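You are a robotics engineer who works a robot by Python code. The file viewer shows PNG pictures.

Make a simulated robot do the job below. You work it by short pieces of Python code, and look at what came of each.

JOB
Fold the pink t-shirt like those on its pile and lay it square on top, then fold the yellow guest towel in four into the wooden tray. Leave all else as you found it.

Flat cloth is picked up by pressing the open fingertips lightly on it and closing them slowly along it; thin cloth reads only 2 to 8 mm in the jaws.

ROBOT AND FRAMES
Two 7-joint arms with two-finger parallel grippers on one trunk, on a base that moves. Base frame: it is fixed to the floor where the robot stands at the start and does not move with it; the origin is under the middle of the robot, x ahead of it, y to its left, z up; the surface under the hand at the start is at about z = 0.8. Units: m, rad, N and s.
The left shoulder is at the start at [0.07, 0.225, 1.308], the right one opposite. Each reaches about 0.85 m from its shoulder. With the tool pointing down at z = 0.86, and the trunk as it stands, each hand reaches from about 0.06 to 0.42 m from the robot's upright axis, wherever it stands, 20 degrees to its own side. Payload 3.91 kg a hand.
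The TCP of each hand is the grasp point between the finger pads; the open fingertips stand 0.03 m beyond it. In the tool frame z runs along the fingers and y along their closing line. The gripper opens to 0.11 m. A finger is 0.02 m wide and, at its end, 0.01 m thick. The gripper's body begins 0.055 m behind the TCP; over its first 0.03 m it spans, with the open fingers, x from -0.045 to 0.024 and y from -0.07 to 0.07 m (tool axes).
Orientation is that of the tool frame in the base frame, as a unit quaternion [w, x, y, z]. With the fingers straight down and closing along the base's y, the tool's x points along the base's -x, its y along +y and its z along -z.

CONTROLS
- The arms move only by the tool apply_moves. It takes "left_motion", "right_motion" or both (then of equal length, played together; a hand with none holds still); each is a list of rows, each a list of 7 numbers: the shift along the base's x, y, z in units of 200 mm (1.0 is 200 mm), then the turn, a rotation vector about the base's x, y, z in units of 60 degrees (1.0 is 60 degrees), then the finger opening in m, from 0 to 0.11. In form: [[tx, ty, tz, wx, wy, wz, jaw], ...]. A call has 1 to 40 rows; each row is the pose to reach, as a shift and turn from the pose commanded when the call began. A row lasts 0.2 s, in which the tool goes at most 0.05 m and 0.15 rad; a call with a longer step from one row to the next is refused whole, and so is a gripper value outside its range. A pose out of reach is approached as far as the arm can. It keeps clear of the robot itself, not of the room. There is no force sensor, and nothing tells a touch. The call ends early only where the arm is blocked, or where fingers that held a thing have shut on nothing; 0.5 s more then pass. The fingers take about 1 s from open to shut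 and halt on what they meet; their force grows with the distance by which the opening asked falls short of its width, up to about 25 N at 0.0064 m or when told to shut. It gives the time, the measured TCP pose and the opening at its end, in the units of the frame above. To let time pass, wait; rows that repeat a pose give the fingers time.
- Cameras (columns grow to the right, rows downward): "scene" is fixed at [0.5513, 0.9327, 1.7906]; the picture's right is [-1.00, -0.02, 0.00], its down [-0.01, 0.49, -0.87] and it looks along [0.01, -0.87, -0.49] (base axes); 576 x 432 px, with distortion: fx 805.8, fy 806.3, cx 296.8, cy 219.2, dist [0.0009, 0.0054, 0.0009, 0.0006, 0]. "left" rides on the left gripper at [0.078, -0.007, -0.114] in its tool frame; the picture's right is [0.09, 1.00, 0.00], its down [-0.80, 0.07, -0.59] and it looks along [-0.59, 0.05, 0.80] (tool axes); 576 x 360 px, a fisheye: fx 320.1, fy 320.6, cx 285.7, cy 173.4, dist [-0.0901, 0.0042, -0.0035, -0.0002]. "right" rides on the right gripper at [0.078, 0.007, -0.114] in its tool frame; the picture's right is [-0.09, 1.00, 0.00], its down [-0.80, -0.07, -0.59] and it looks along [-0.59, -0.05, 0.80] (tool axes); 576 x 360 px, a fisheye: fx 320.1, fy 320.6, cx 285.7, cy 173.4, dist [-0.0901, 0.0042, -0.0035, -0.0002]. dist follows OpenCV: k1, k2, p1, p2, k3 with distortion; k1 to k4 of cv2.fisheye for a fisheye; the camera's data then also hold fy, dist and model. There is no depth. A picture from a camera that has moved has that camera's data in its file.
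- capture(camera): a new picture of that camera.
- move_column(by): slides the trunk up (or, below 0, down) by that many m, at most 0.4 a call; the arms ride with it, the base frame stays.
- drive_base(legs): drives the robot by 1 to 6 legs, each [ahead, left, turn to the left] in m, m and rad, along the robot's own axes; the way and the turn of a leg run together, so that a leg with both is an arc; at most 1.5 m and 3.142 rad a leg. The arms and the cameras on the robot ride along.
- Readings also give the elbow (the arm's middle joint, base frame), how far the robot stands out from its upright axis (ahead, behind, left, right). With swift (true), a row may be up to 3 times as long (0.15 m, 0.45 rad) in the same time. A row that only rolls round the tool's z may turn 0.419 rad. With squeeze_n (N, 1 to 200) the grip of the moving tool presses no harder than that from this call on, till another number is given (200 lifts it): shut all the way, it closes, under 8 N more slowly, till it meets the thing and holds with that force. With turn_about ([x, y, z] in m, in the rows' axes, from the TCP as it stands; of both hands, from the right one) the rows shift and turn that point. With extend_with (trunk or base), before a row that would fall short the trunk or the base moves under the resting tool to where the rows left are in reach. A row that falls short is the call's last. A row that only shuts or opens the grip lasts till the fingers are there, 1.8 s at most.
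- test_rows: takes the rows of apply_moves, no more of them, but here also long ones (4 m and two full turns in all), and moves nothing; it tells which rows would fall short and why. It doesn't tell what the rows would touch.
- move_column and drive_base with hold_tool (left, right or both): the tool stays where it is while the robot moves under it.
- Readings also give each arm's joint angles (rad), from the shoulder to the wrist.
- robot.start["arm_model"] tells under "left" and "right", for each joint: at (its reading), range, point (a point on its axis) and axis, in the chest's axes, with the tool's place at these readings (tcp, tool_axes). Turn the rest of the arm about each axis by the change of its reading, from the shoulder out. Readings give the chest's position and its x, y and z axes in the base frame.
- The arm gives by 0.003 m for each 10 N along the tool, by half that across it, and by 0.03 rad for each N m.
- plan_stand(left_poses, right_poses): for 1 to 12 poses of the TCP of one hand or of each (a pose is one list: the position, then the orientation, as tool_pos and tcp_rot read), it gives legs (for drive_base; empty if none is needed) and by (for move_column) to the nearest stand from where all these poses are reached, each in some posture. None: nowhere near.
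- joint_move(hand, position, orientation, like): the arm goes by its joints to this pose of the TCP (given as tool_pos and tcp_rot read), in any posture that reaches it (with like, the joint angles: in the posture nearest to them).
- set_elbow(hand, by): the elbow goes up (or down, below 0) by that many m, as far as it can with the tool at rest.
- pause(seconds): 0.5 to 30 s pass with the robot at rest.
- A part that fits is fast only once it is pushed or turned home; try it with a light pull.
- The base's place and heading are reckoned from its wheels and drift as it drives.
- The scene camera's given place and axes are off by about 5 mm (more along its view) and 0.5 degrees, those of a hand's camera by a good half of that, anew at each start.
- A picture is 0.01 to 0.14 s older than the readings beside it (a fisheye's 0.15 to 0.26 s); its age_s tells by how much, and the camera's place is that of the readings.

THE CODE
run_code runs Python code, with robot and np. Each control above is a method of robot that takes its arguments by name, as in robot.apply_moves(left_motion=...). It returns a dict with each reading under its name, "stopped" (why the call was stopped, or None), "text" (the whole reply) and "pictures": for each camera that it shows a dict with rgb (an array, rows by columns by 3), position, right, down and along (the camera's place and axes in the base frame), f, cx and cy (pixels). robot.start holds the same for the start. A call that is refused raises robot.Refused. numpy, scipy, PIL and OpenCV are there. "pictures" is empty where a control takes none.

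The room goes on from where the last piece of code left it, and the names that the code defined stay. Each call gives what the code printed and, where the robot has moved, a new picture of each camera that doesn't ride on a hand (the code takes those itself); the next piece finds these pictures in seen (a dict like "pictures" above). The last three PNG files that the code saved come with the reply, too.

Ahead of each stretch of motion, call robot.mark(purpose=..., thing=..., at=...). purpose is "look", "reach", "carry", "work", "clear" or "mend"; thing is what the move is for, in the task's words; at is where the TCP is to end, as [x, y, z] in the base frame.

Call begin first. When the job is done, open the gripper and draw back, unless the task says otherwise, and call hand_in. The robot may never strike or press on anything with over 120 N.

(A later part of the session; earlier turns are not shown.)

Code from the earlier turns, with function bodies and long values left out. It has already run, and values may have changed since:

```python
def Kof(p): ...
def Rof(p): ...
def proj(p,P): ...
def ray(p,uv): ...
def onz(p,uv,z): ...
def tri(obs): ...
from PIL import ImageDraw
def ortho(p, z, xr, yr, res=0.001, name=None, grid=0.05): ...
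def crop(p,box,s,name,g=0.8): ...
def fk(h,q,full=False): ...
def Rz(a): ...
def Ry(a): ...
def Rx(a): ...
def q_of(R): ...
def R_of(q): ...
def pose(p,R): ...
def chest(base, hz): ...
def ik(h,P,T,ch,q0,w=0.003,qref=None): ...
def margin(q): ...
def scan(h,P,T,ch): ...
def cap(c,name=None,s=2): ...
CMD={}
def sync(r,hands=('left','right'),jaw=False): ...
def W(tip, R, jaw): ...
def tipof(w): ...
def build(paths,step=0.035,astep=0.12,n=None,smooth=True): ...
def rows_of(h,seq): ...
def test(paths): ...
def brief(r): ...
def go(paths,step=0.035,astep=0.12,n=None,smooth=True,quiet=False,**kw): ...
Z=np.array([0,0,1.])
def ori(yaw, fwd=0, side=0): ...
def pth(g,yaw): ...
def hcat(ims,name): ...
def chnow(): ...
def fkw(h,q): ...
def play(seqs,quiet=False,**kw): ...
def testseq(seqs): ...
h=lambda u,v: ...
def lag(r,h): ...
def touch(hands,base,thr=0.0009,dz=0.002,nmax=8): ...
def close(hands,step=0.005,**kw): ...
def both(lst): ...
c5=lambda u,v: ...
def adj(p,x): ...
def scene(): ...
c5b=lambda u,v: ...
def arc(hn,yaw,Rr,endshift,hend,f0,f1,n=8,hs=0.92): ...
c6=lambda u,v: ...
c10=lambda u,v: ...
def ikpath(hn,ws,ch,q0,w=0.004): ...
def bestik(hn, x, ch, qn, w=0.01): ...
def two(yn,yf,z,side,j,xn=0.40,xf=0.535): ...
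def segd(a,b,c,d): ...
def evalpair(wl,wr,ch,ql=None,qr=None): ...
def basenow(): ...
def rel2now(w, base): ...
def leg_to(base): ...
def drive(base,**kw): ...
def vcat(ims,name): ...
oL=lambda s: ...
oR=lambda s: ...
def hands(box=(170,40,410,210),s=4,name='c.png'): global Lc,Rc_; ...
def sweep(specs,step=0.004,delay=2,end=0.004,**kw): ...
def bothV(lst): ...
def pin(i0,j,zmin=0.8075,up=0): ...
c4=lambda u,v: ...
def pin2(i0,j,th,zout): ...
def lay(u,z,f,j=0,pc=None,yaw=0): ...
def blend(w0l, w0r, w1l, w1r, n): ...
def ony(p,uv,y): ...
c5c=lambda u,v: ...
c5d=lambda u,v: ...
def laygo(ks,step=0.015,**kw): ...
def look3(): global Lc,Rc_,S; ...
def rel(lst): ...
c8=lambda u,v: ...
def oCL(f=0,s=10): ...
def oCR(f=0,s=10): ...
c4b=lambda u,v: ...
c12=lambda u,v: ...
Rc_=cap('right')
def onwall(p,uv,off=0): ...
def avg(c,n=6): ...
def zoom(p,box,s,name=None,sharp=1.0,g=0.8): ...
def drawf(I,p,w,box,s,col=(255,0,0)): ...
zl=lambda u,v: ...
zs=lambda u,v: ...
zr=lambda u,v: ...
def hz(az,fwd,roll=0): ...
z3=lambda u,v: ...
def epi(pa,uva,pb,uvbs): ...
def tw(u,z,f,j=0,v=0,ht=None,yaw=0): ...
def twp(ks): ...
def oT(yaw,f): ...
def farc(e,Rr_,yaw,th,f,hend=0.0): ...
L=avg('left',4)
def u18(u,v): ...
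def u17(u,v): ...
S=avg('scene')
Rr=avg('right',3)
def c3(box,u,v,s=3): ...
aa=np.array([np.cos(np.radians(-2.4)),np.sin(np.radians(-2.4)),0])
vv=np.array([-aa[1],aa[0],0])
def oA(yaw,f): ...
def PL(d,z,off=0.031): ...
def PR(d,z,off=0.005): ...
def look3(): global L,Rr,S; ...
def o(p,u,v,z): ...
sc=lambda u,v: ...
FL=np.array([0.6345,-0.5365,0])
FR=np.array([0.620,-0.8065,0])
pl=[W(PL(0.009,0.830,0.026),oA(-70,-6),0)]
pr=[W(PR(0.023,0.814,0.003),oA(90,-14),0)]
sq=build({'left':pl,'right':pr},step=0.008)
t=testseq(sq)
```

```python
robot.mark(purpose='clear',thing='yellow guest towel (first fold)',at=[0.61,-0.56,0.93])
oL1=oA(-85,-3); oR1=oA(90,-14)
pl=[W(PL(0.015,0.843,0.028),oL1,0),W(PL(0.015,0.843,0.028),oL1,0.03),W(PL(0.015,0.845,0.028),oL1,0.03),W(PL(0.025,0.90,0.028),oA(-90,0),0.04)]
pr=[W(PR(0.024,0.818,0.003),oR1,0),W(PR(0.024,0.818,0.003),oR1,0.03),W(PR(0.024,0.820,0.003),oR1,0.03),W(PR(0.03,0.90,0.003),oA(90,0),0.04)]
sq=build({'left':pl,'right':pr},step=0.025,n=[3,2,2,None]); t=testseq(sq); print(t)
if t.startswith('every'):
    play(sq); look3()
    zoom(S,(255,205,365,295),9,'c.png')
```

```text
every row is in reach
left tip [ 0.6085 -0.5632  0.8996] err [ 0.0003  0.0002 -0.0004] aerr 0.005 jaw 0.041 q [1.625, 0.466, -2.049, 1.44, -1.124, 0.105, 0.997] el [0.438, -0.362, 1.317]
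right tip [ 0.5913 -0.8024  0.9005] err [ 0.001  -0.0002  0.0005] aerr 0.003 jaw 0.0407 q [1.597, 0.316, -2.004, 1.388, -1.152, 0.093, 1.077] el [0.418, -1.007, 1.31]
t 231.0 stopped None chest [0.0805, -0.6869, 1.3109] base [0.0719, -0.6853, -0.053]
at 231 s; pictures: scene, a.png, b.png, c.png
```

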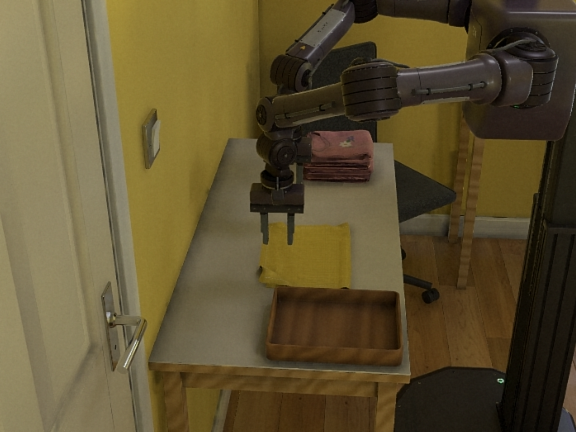

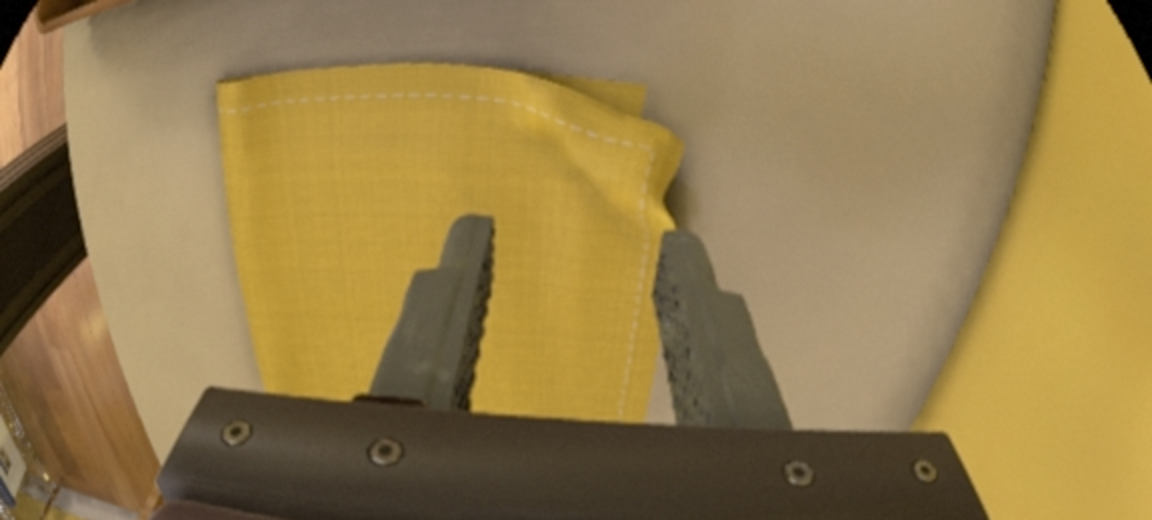

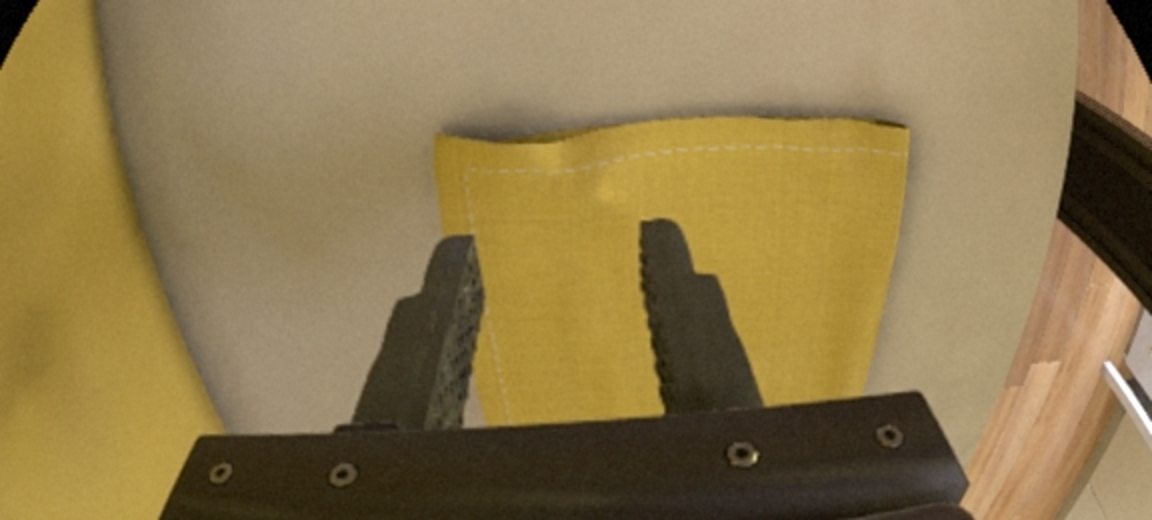

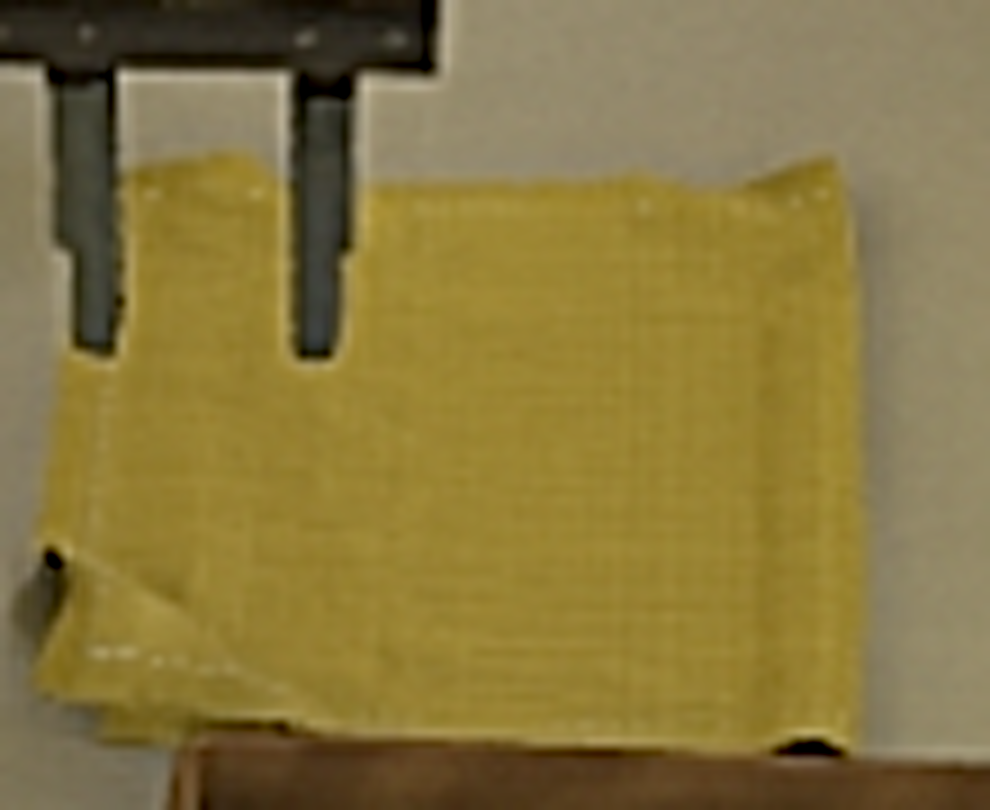

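```python
print('L lower corner',o(L,646,86,.802),'upper corner',o(L,684,143,.803),o(L,660,122,.803),'top edge',o(L,648,420,.804),o(L,657,330,.804),'fold',o(L,218,83,.808),o(L,262,388,.806),'side',o(L,400,64,.804),o(L,300,71,.804))
print('R corner',o(Rr,436,135,.804),'top edge',o(Rr,484,424,.804),'fold',o(Rr,909,127,.808),o(Rr,866,392,.806),'side',o(Rr,720,117,.804),o(Rr,820,119,.804))
A=ortho(L,0.803,(0.42,0.68),(-0.84,-0.50),0.0004); B=ortho(Rr,0.803,(0.42,0.68),(-0.84,-0.50),0.0004); hcat([A,B],'a.png')
ortho(S,0.803,(0.34,0.68),(-0.86,-0.16),0.0005,'b.png')
```

```text
L lower corner [ 0.6359 -0.537   0.802 ] upper corner [ 0.6529 -0.5593  0.803 ] [ 0.6425 -0.5513  0.803 ] top edge [ 0.6543 -0.7053  0.804 ] [ 0.6517 -0.6492  0.804 ] fold [ 0.4578 -0.5271  0.808 ] [ 0.446  -0.6951  0.806 ] side [ 0.541 -0.529  0.804] [ 0.4974 -0.5281  0.804 ]
R corner [ 0.6444 -0.8139  0.804 ] top edge [ 0.6564 -0.6601  0.804 ] fold [ 0.4466 -0.8034  0.808 ] [ 0.4506 -0.6545  0.806 ] side [ 0.5323 -0.8073  0.804 ] [ 0.489  -0.8051  0.804 ]
at 231 s; pictures: a.png, b.png
```

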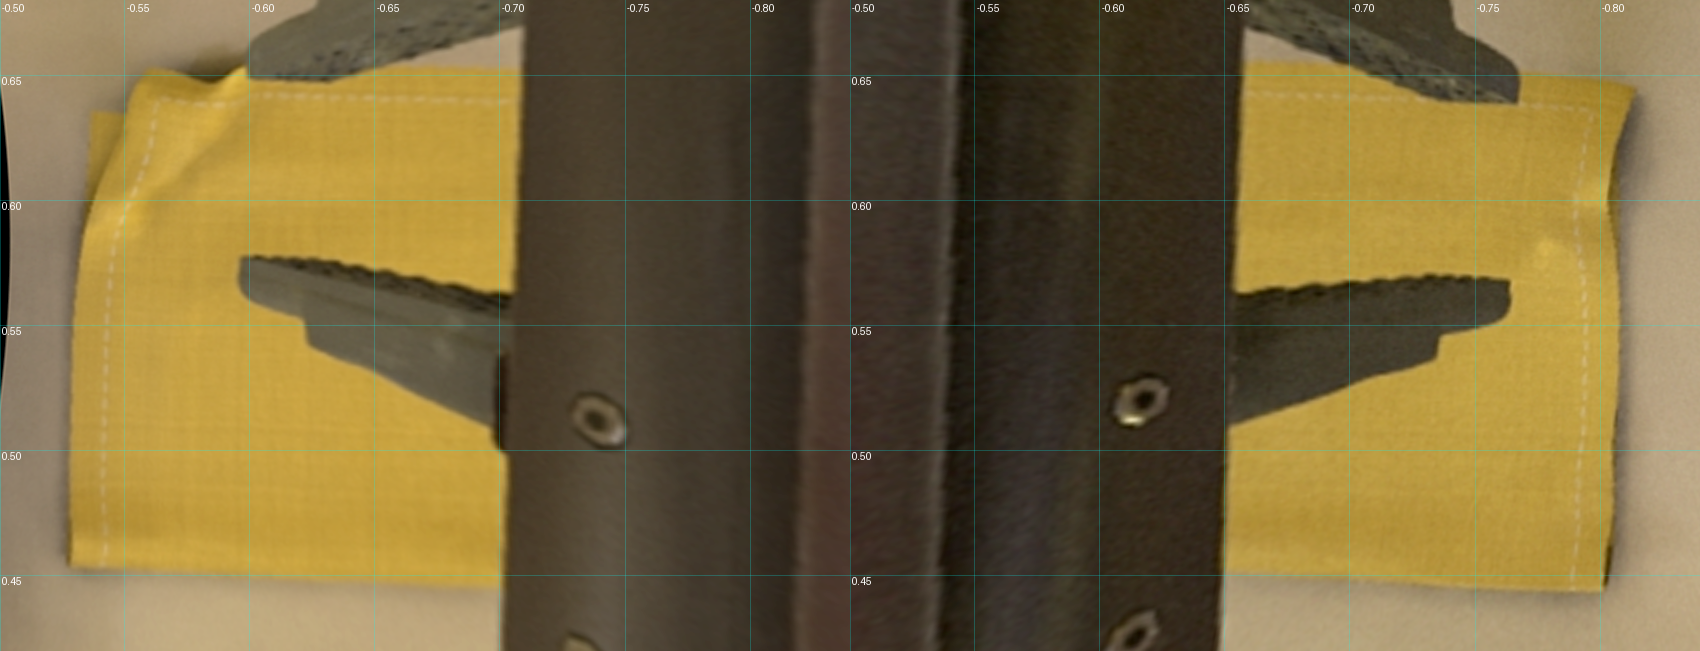

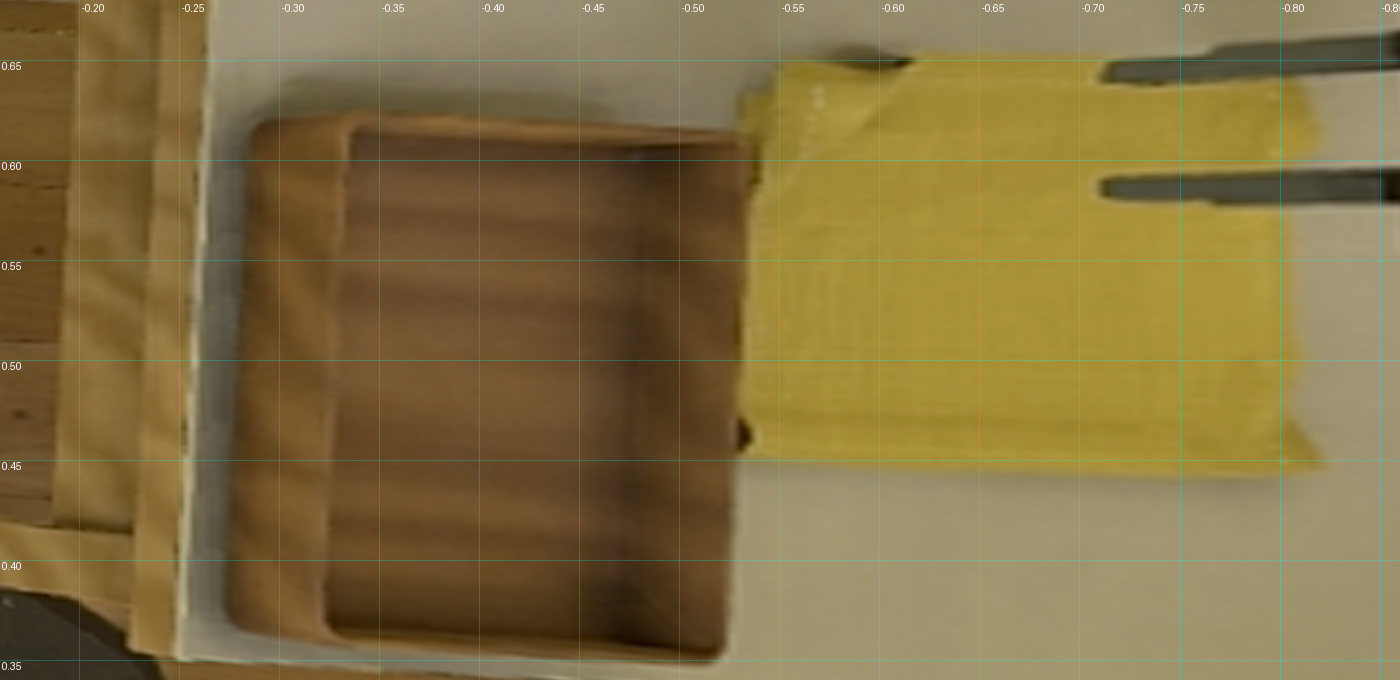

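```python
oLw=oA(-180,0); oRw=oA(180,0)
pl=[W((0.646,-0.588,0.85),oLw,0.034)]
pr=[W((0.637,-0.786,0.85),oA(179.9,0),0.030)]
sq=build({'left':pl,'right':pr},step=0.025,astep=0.14); t=testseq(sq); print(t)
sq2={k:sq[k]+[W(tipof(sq[k][-1])-Z*0.049,sq[k][-1][1],0.03)] for k in sq}; print(testseq(sq2))
if t.startswith('every'):
    robot.mark(purpose='mend',thing='yellow guest towel (overhanging top edge)',at=[0.646,-0.588,0.88])
    play(sq); look3()
    zoom(S,(245,205,365,295),8,'c.png')
```

```text
every row is in reach
every row is in reach
left tip [ 0.6463 -0.5879  0.849 ] err [ 0.0005  0.0001 -0.001 ] aerr 0.009 jaw 0.035 q [1.557, 0.241, -2.201, 1.131, -0.979, 0.241, -0.595] el [0.454, -0.426, 1.295]
right tip [ 0.6384 -0.7856  0.8495] err [ 0.0013  0.0005 -0.0005] aerr 0.006 jaw 0.0297 q [1.545, 0.073, -2.222, 1.03, -0.979, 0.284, -0.524] el [0.431, -0.937, 1.291]
t 233.9 stopped None chest [0.0814, -0.6868, 1.3106] base [0.0719, -0.6853, -0.053]
at 234 s; pictures: scene, a.png, b.png, c.png
```

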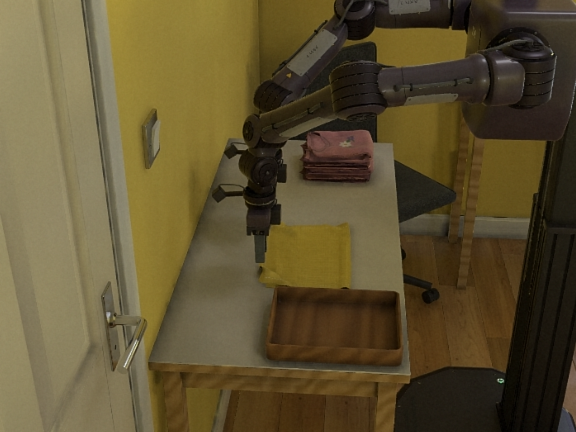

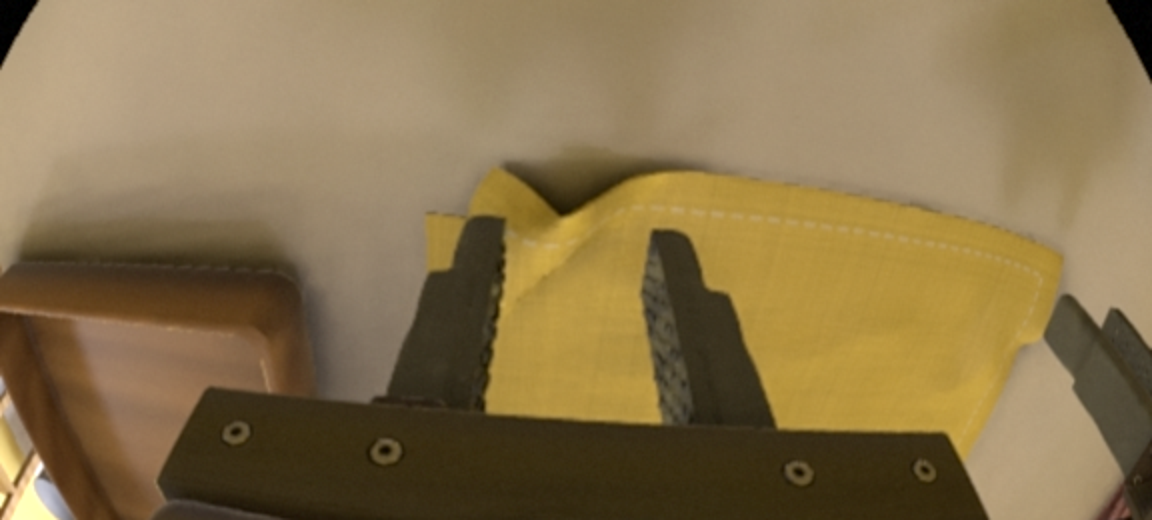

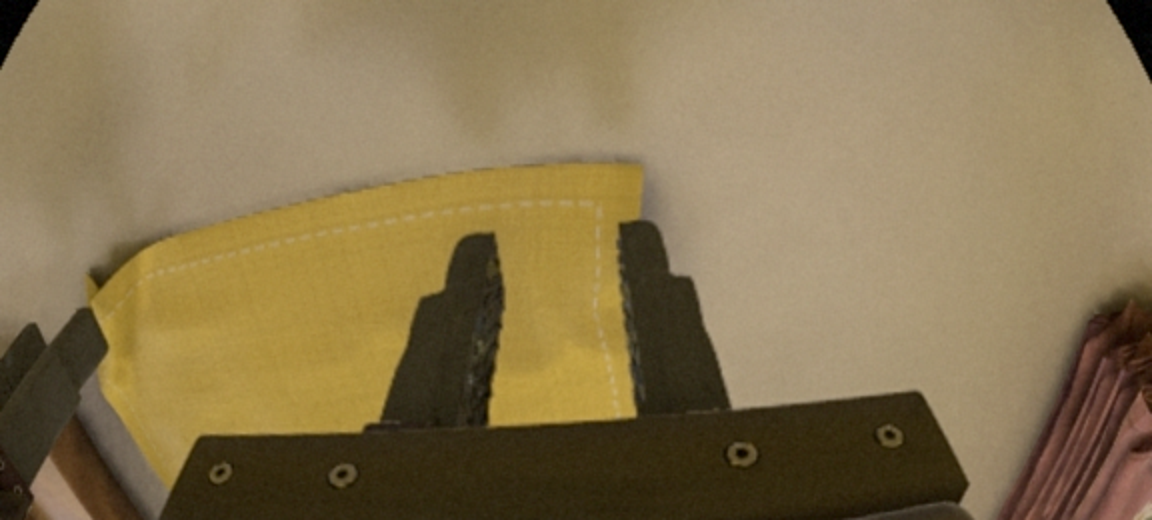

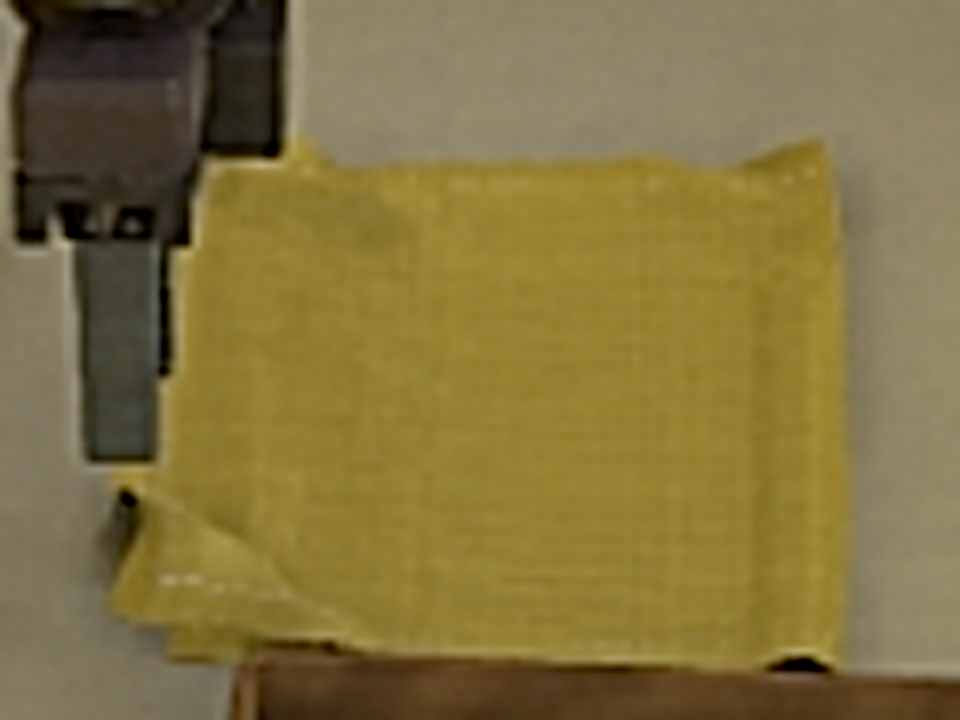

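```python
sc2=lambda u,v:(245+(u+.5)/8-.5,205+(v+.5)/8-.5)
print('crest',tri([(L,h(562,215)),(S,sc2(138,505))]), 'corner',o(L,498,168,.802),'foot',o(L,650,173,.803),'lower',o(L,426,213,.802),o(L,468,215,.802),'R corner by L',o(L,1063,259,.803))
print('R corner',o(Rr,643,165,.802),o(Rr,643,165,.806),'edge',o(Rr,520,166,.802),o(Rr,400,182,.802),'side',o(Rr,641,220,.804))
bx=np.array([190,60,380,200])
wl=W((0.647,-0.586,0.801),oLw,0.030); wr=W((0.638,-0.784,0.801),oRw,0.028)
I1=drawf(zoom(L,tuple(bx),5),L,wl,bx,5); I2=drawf(zoom(Rr,tuple(bx),5),Rr,wr,bx,5)
for I,p in ((I1,L),(I2,Rr)):
    uv=(proj(p,np.array([FL+Z*.802+(FR-FL)*s for s in np.linspace(0,1,20)]))-bx[:2]+.5)*5
    ImageDraw.Draw(I).line([tuple(x) for x in uv],fill=(0,0,255),width=1)
hcat([I1,I2],'a.png')
```

```text
crest (array([ 0.64439908, -0.58466737,  0.8171701 ]), [0.0002, 0.0002]) corner [ 0.6537 -0.5637  0.802 ] foot [ 0.6544 -0.6119  0.803 ] lower [ 0.6375 -0.5393  0.802 ] [ 0.6368 -0.5536  0.802 ] R corner by L [ 0.6439 -0.8095  0.803 ]
R corner [ 0.6447 -0.8086  0.802 ] [ 0.6462 -0.8083  0.806 ] edge [ 0.6494 -0.7699  0.802 ] [ 0.6508 -0.7298  0.802 ] side [ 0.6262 -0.8061  0.804 ]
at 234 s; pictures: a.png
```

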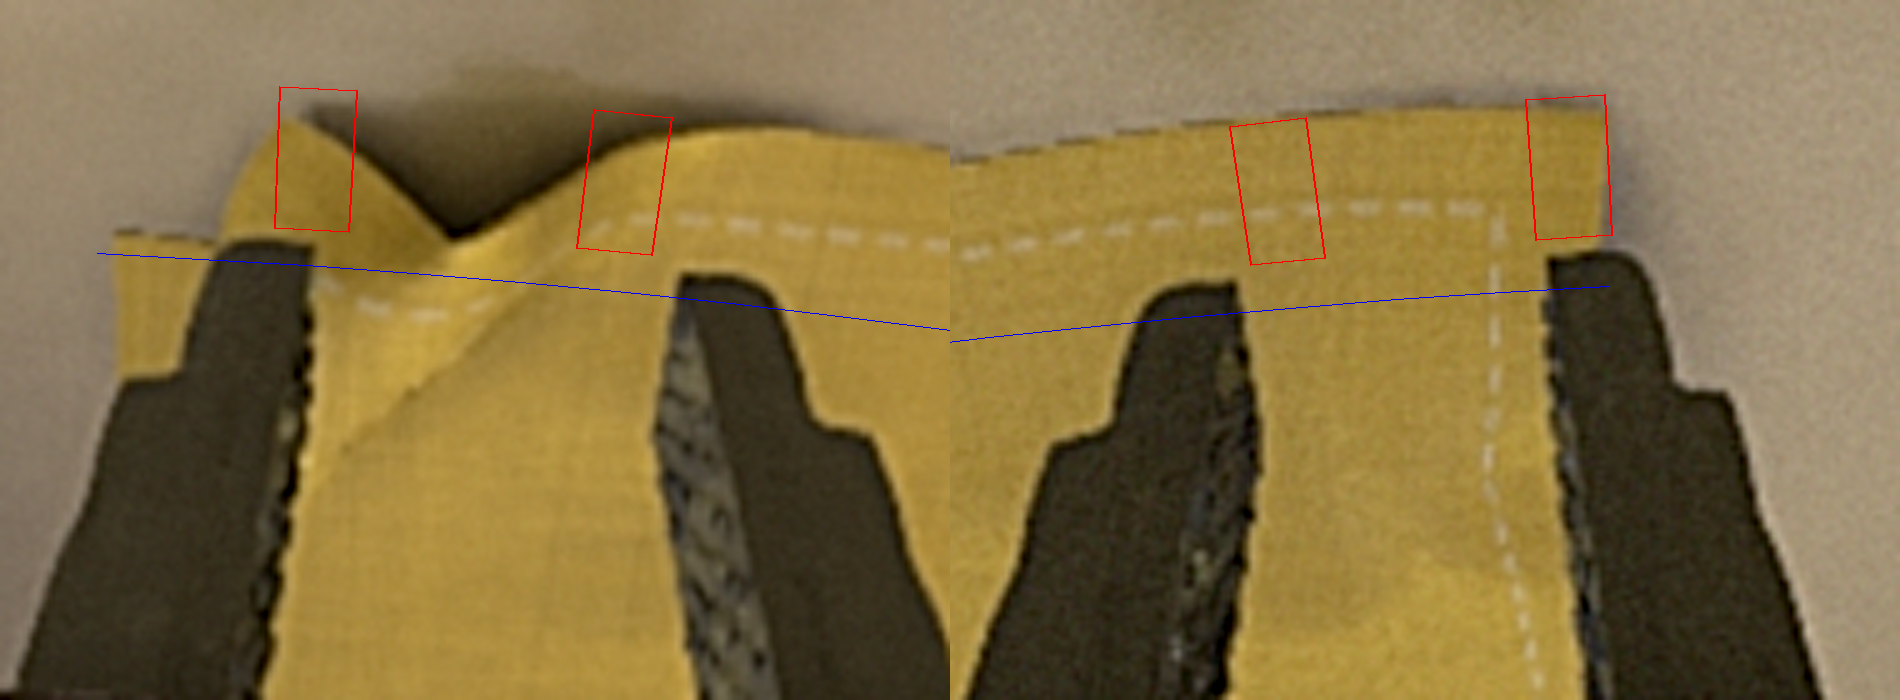

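```python
oLg=oA(-198,0); oRg=oA(179.9,0)
robot.mark(purpose='mend',thing='yellow guest towel (overhanging top edge)',at=[0.639,-0.583,0.836])
pl=[W((0.639,-0.583,0.822),oLg,0.032),W((0.639,-0.583,0.8065),oLg,0.032)]
pr=[W((0.636,-0.784,0.815),oRg,0.028),W((0.636,-0.784,0.801),oRg,0.028)]
go({'left':pl,'right':pr},step=0.015,astep=0.14,n=[3,2])
hands((190,60,380,200),5,'a.png')
```

```text
left tip [ 0.6398 -0.5829  0.8064] err [ 0.0009  0.0001 -0.0001] aerr 0.005 jaw 0.032 q [1.445, 0.232, -2.176, 1.047, -0.949, 0.187, -0.955] el [0.451, -0.429, 1.262]
right tip [ 0.6377 -0.7834  0.8017] err [0.0017 0.0007 0.0007] aerr 0.006 jaw 0.0268 q [1.396, 0.021, -2.187, 0.848, -0.974, 0.244, -0.616] el [0.426, -0.921, 1.247]
t 235.5 stopped None chest [0.0807, -0.6866, 1.3104] base [0.0719, -0.6853, -0.053]
at 236 s; pictures: scene, a.png
```

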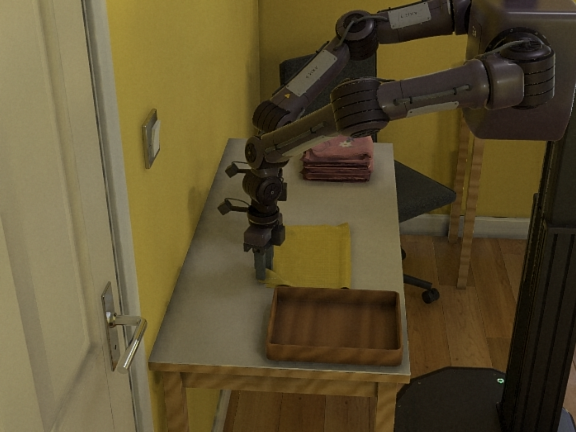

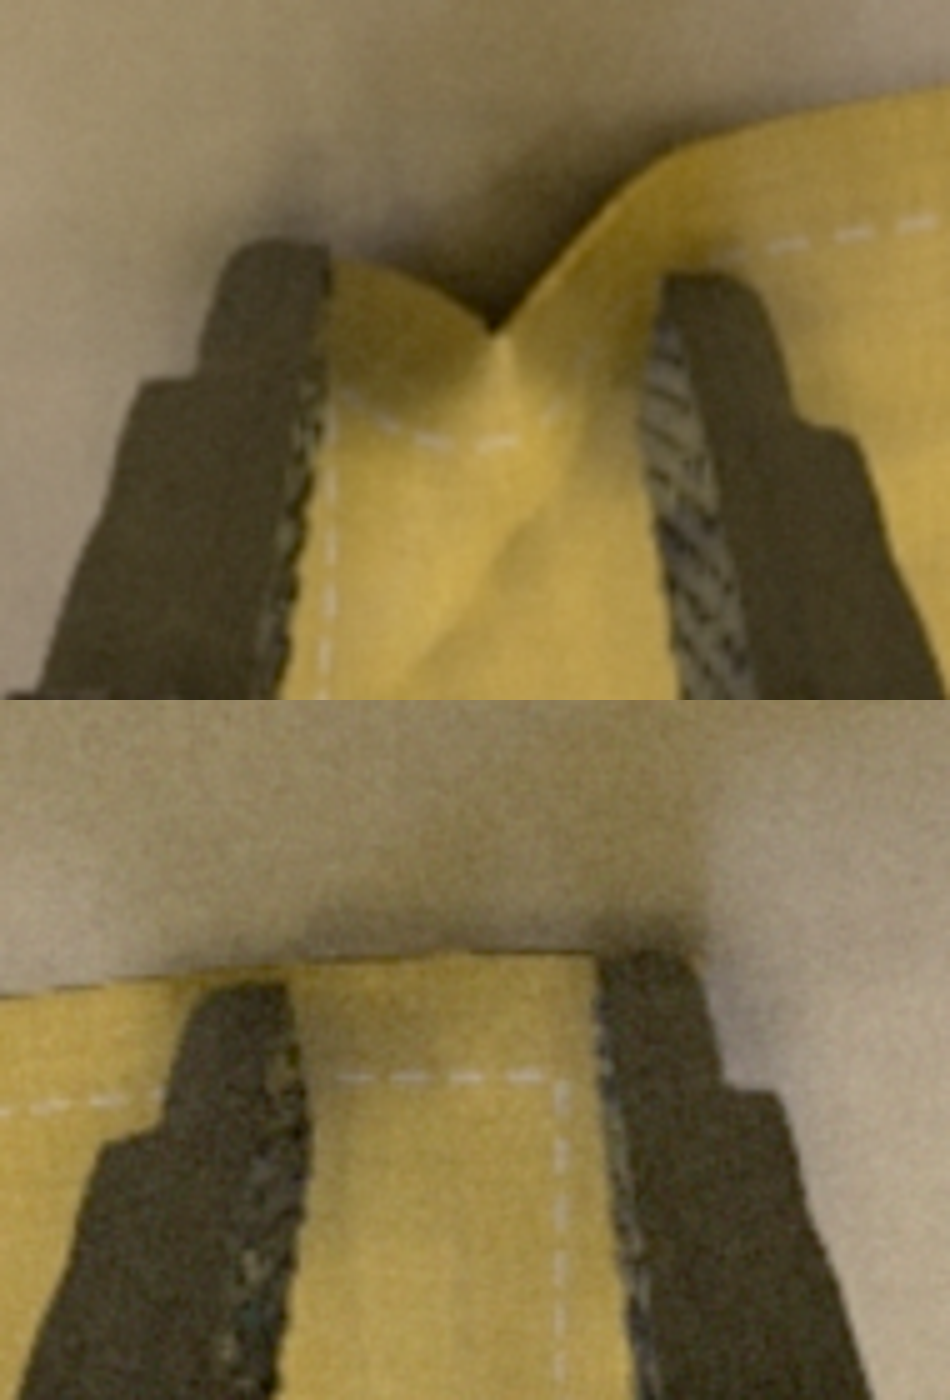

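```python
p,R,j=CMD['right']; CMD['right']=(p,R,j)
n=8; out={'left':[],'right':[]}
pL_,RL_,jL=CMD['left']
for i in range(n+1):
    f=min(1,(i+1)/n); g=max(0,i-1)/n
    out['right'].append((p-Z*0.0007+vv*min(j*g,j-0.006)/2*0.9,R,j*(1-f)))
    out['left'].append((pL_-Z*0.001,RL_,jL*(1-f)))
play(out)
hands((190,60,380,200),5,'a.png')
```

```text
left tip [ 0.6394 -0.5856  0.8062] err [ 0.0004 -0.0024  0.0007] aerr 0.007 jaw 0.0027 q [1.443, 0.23, -2.175, 1.047, -0.944, 0.188, -0.96] el [0.451, -0.429, 1.262]
right tip [ 0.6388 -0.7728  0.8016] err [0.0025 0.0011 0.0013] aerr 0.008 jaw 0.0024 q [1.386, -0.012, -2.189, 0.806, -0.977, 0.265, -0.62] el [0.425, -0.911, 1.244]
t 237.7 stopped None chest [0.0802, -0.6872, 1.3104] base [0.0719, -0.6853, -0.053]
at 238 s; pictures: scene, a.png
```

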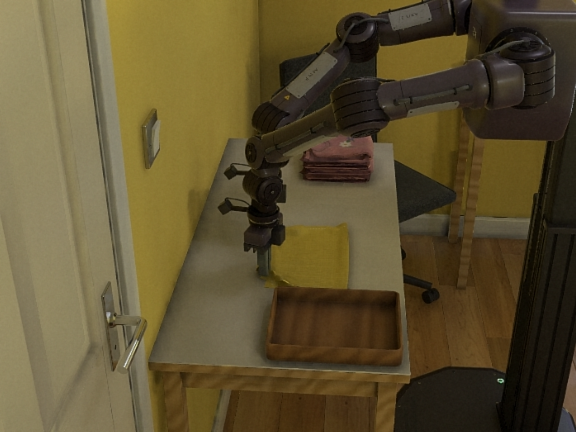

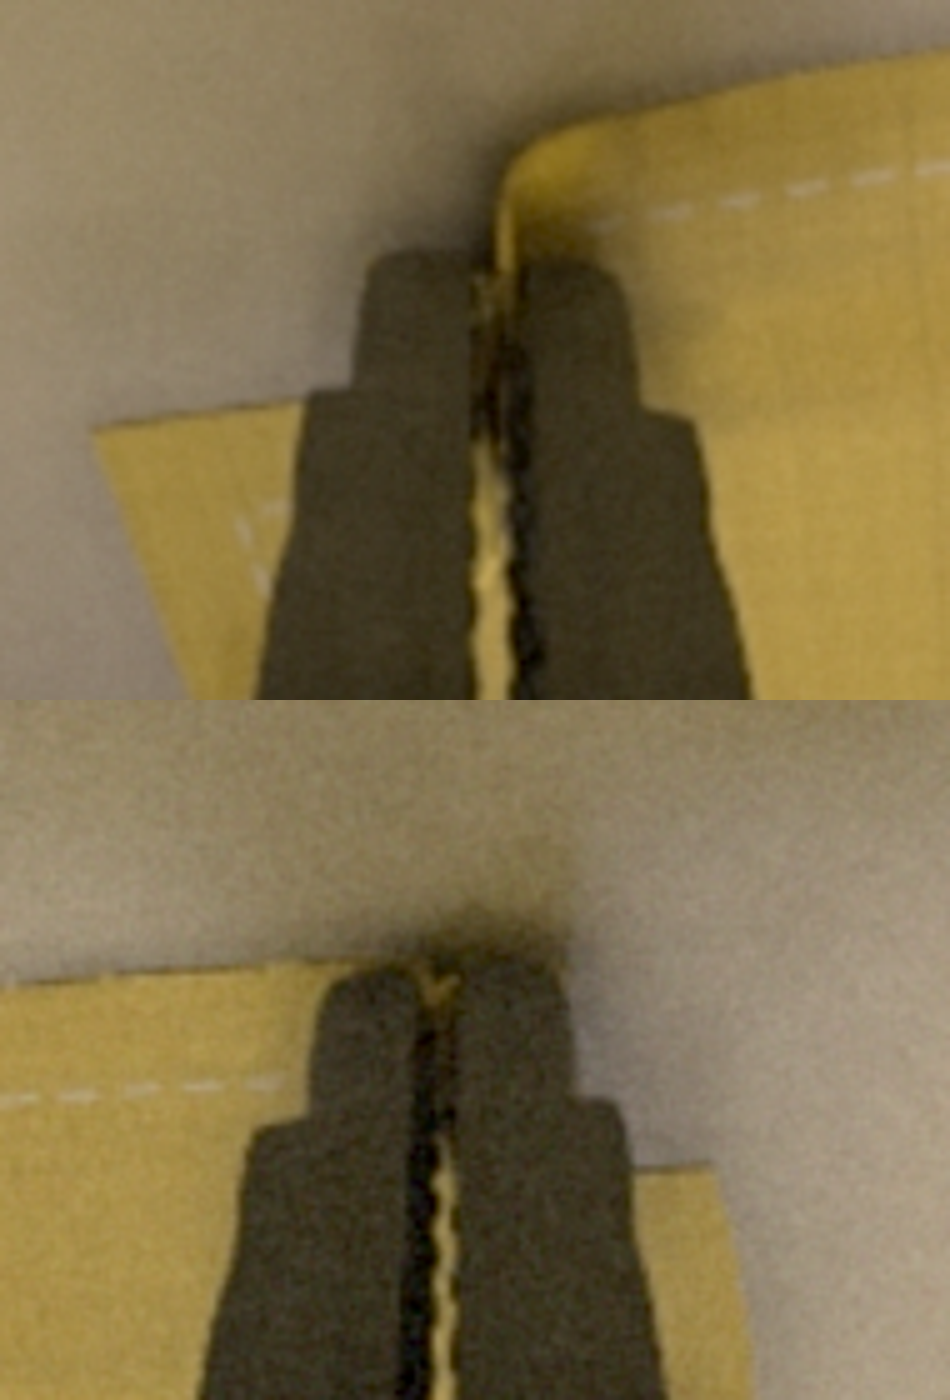

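```python
z5=lambda u,v:(190+(u+.5)/5-.5,60+(v+.5)/5-.5)
print('lower L',onz(Lc,z5(93,430),.802),'lower R',onz(Rc_,z5(715,1168-700),.802))
print('top edge L',onz(Lc,z5(800,75),.803),onz(Lc,z5(600,122),.803),'R',onz(Rc_,z5(100,977-700),.803))
def off(P,F): d=P-F; return (-d@aa).round(4),(d@vv).round(4)
print(off(tipof(CMD['left']),FL),off(tipof(CMD['right']),FR))
pl=[W(PL(0.000,0.835,0.049),oA(-195,0),0),W(PL(0.030,0.895,0.048),oA(-190,0),0)]
pr=[W(PR(-0.008,0.832,0.034),oRg,0),W(PR(0.025,0.895,0.034),oRg,0)]
sq=build({'left':pl,'right':pr},step=0.02); t=testseq(sq); print(t)
if t.startswith('every'):
    robot.mark(purpose='mend',thing='yellow guest towel (even out the first fold)',at=[0.602,-0.583,0.925])
    play(sq); look3()
```

```text
lower L [[ 0.64007726 -0.54086257  0.802     ]] lower R [[ 0.62222764 -0.79518839  0.802     ]]
top edge L [[ 0.66006544 -0.62321557  0.803     ]] [[ 0.65978209 -0.60287711  0.803     ]] R [[ 0.65411171 -0.73549265  0.803     ]]
(np.float64(-0.0064), np.float64(-0.0463)) (np.float64(-0.015), np.float64(0.0331))
every row is in reach
left tip [ 0.6031 -0.5842  0.8953] err [ 0.0005 -0.0007  0.0003] aerr 0.009 jaw 0.0027 q [1.616, 0.424, -2.047, 1.443, -1.11, 0.094, -0.702] el [0.442, -0.374, 1.314]
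right tip [ 0.597  -0.7702  0.8957] err [0.0007 0.0011 0.0007] aerr 0.007 jaw 0.0024 q [1.6, 0.206, -2.04, 1.307, -1.122, 0.145, -0.45] el [0.427, -0.975, 1.31]
t 239.3 stopped None chest [0.0801, -0.6866, 1.3103] base [0.0719, -0.6853, -0.053]
at 239 s; pictures: scene, a.png, b.png, c.png
```

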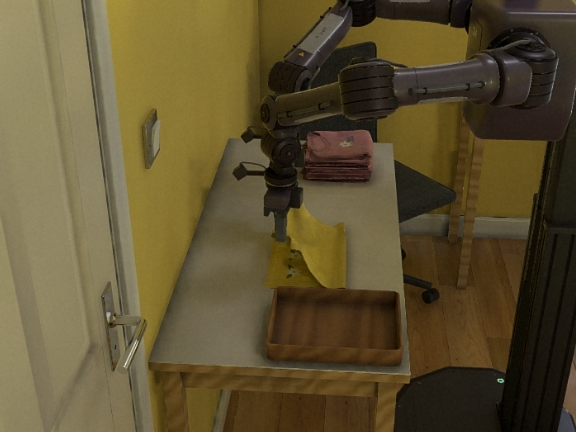

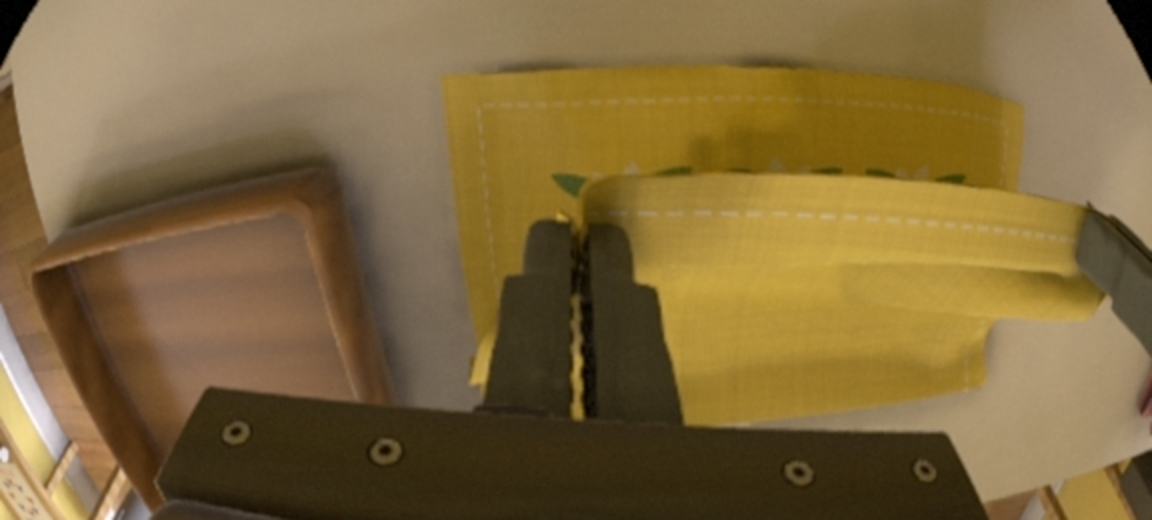

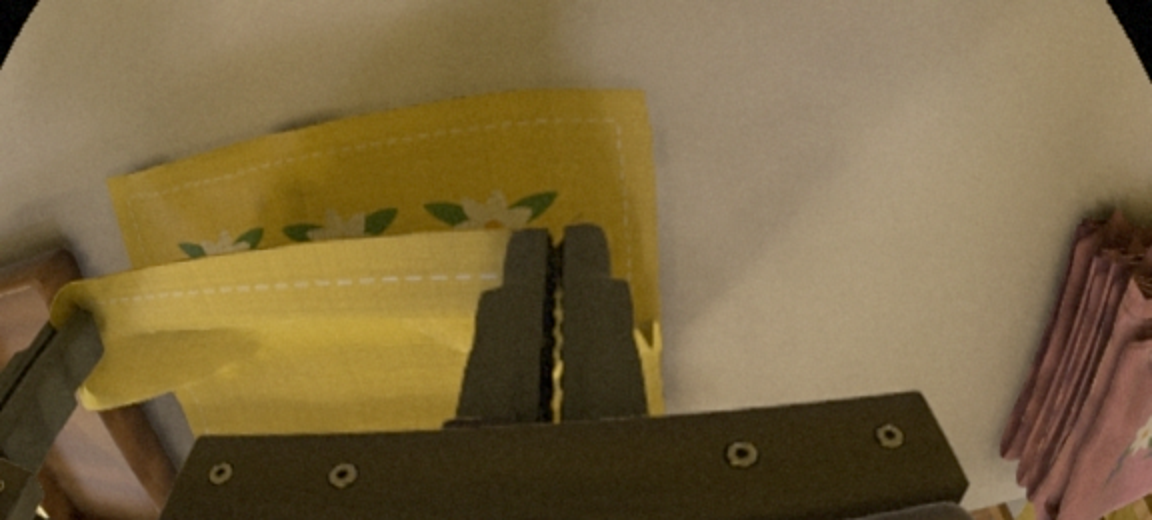

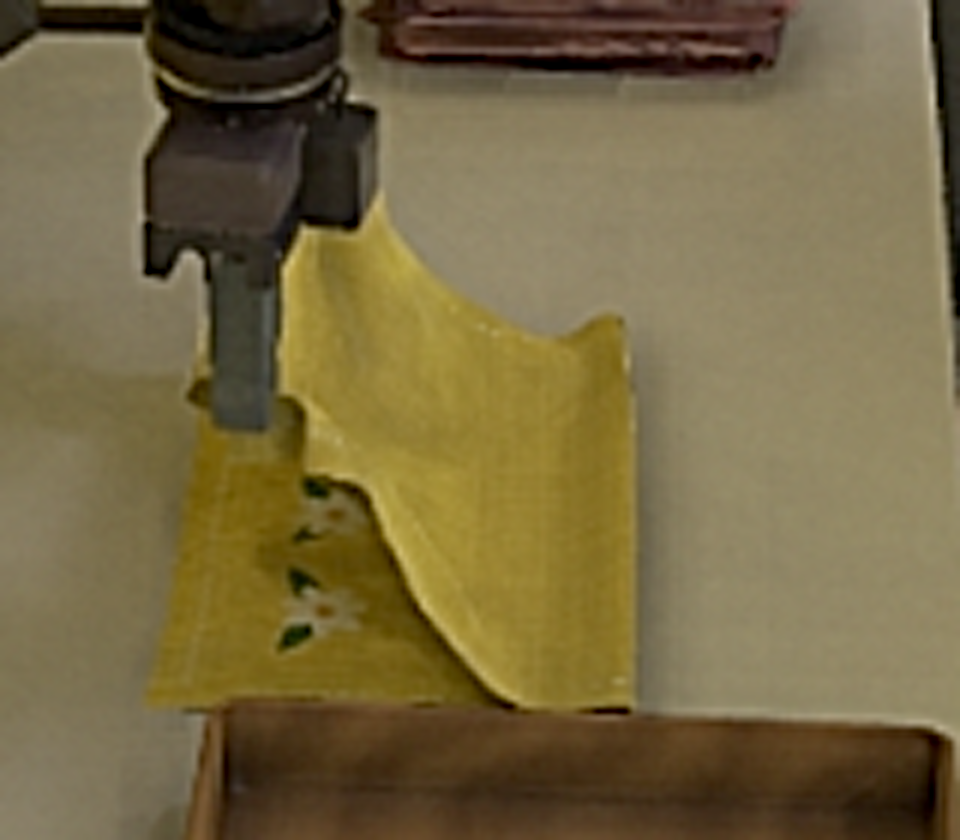

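```python
print('by L: L',o(L,442,76,.802),'R',o(L,1023,104,.802),'fold R',o(L,984,386,.81))
print('by R: L',o(Rr,107,180,.802),'R',o(Rr,644,91,.802), 'side',o(Rr,660,310,.802))
A=ortho(L,0.802,(0.42,0.68),(-0.84,-0.50),0.0004); B=ortho(Rr,0.802,(0.42,0.68),(-0.84,-0.50),0.0004); hcat([A,B],'a.png')
print(onz(S,sc(143,703),.802),onz(S,sc(636,708),.808))
```

```text
by L: L [ 0.6409 -0.5396  0.802 ] R [ 0.622  -0.8024  0.802 ] fold R [ 0.455  -0.8073  0.81  ]
by R: L [ 0.6366 -0.5362  0.802 ] R [ 0.6169 -0.799   0.802 ] side [ 0.5167 -0.7977  0.802 ]
[[ 0.63811926 -0.5322184   0.802     ]] [[ 0.46051826 -0.52474836  0.808     ]]
at 239 s; pictures: a.png
```

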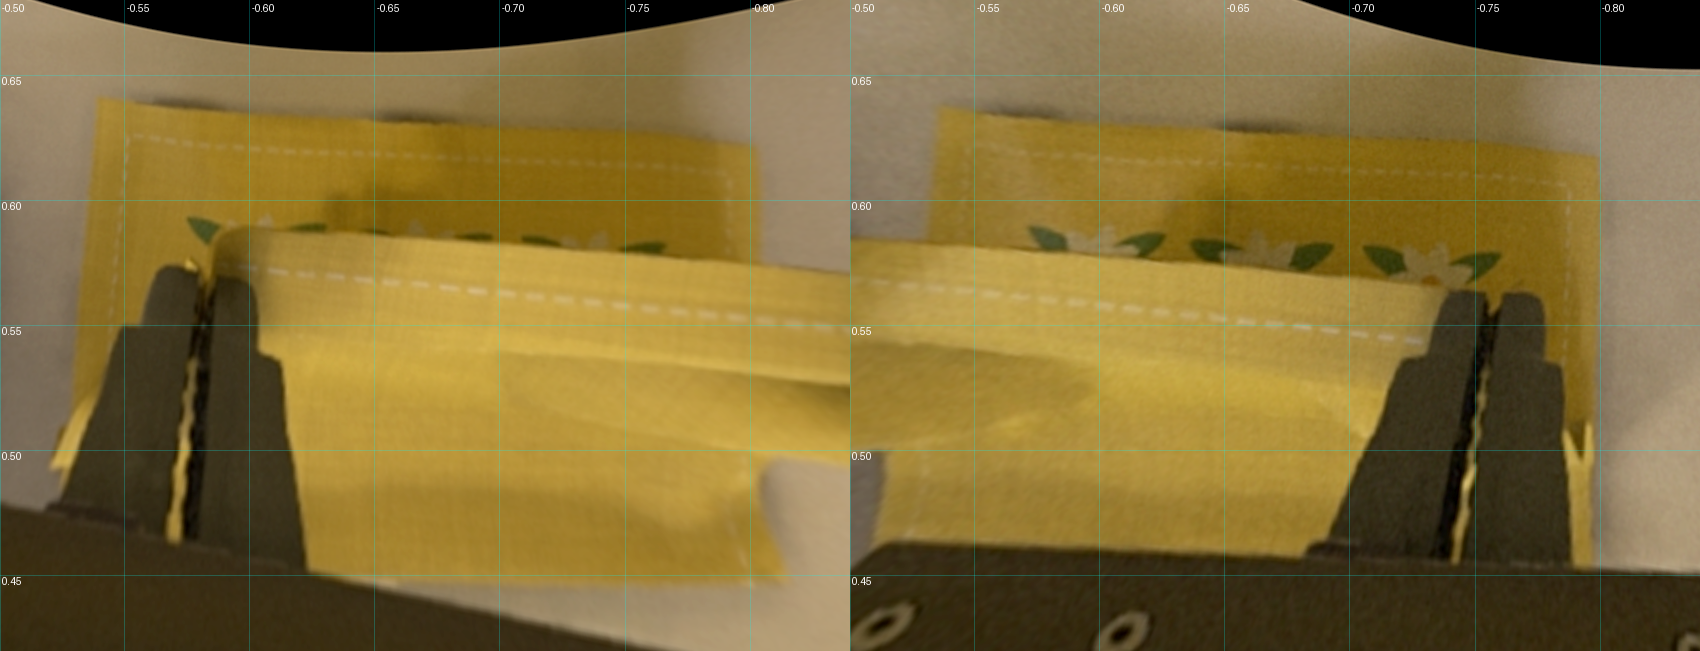

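```python
FL=np.array([0.639,-0.538,0]); FR=np.array([0.620,-0.8005,0])
aa=np.array([np.cos(np.radians(-3.)),np.sin(np.radians(-3.)),0]); vv=np.array([-aa[1],aa[0],0])
print(off(tipof(CMD['left']),FL),off(tipof(CMD['right']),FR))
pl=[W(PL(0.075,0.945,0.047),oA(-188,6),0),W(PL(0.135,0.977,0.047),oA(-188,12),0),W(PL(0.205,0.965,0.047),oA(-188,10),0)]
pr=[W(PR(0.068,0.948,0.028),oA(179.9,6),0),W(PR(0.13,0.983,0.028),oA(179.9,12),0),W(PR(0.20,0.972,0.028),oA(179.9,10),0)]
sq=build({'left':pl,'right':pr},step=0.025); t=testseq(sq); print(t)
if t.startswith('every'):
    robot.mark(purpose='mend',thing='yellow guest towel (even out the first fold)',at=[0.43,-0.574,0.995])
    play(sq); look3()
```

```text
(np.float64(0.0341), np.float64(-0.047)) (np.float64(0.025), np.float64(0.0277))
every row is in reach
left tip [ 0.4327 -0.5743  0.9654] err [0.0009 0.0002 0.0004] aerr 0.009 jaw 0.0027 q [1.765, 0.696, -1.993, 2.332, -1.25, -0.274, -0.113] el [0.404, -0.3, 1.349]
right tip [ 0.424  -0.7607  0.973 ] err [0.0022 0.0013 0.001 ] aerr 0.007 jaw 0.0024 q [1.827, 0.368, -1.981, 2.22, -1.211, -0.171, 0.227] el [0.406, -1.021, 1.375]
t 241.7 stopped None chest [0.0793, -0.6863, 1.3097] base [0.0719, -0.6853, -0.053]
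at 242 s; pictures: scene, a.png, b.png, c.png
```

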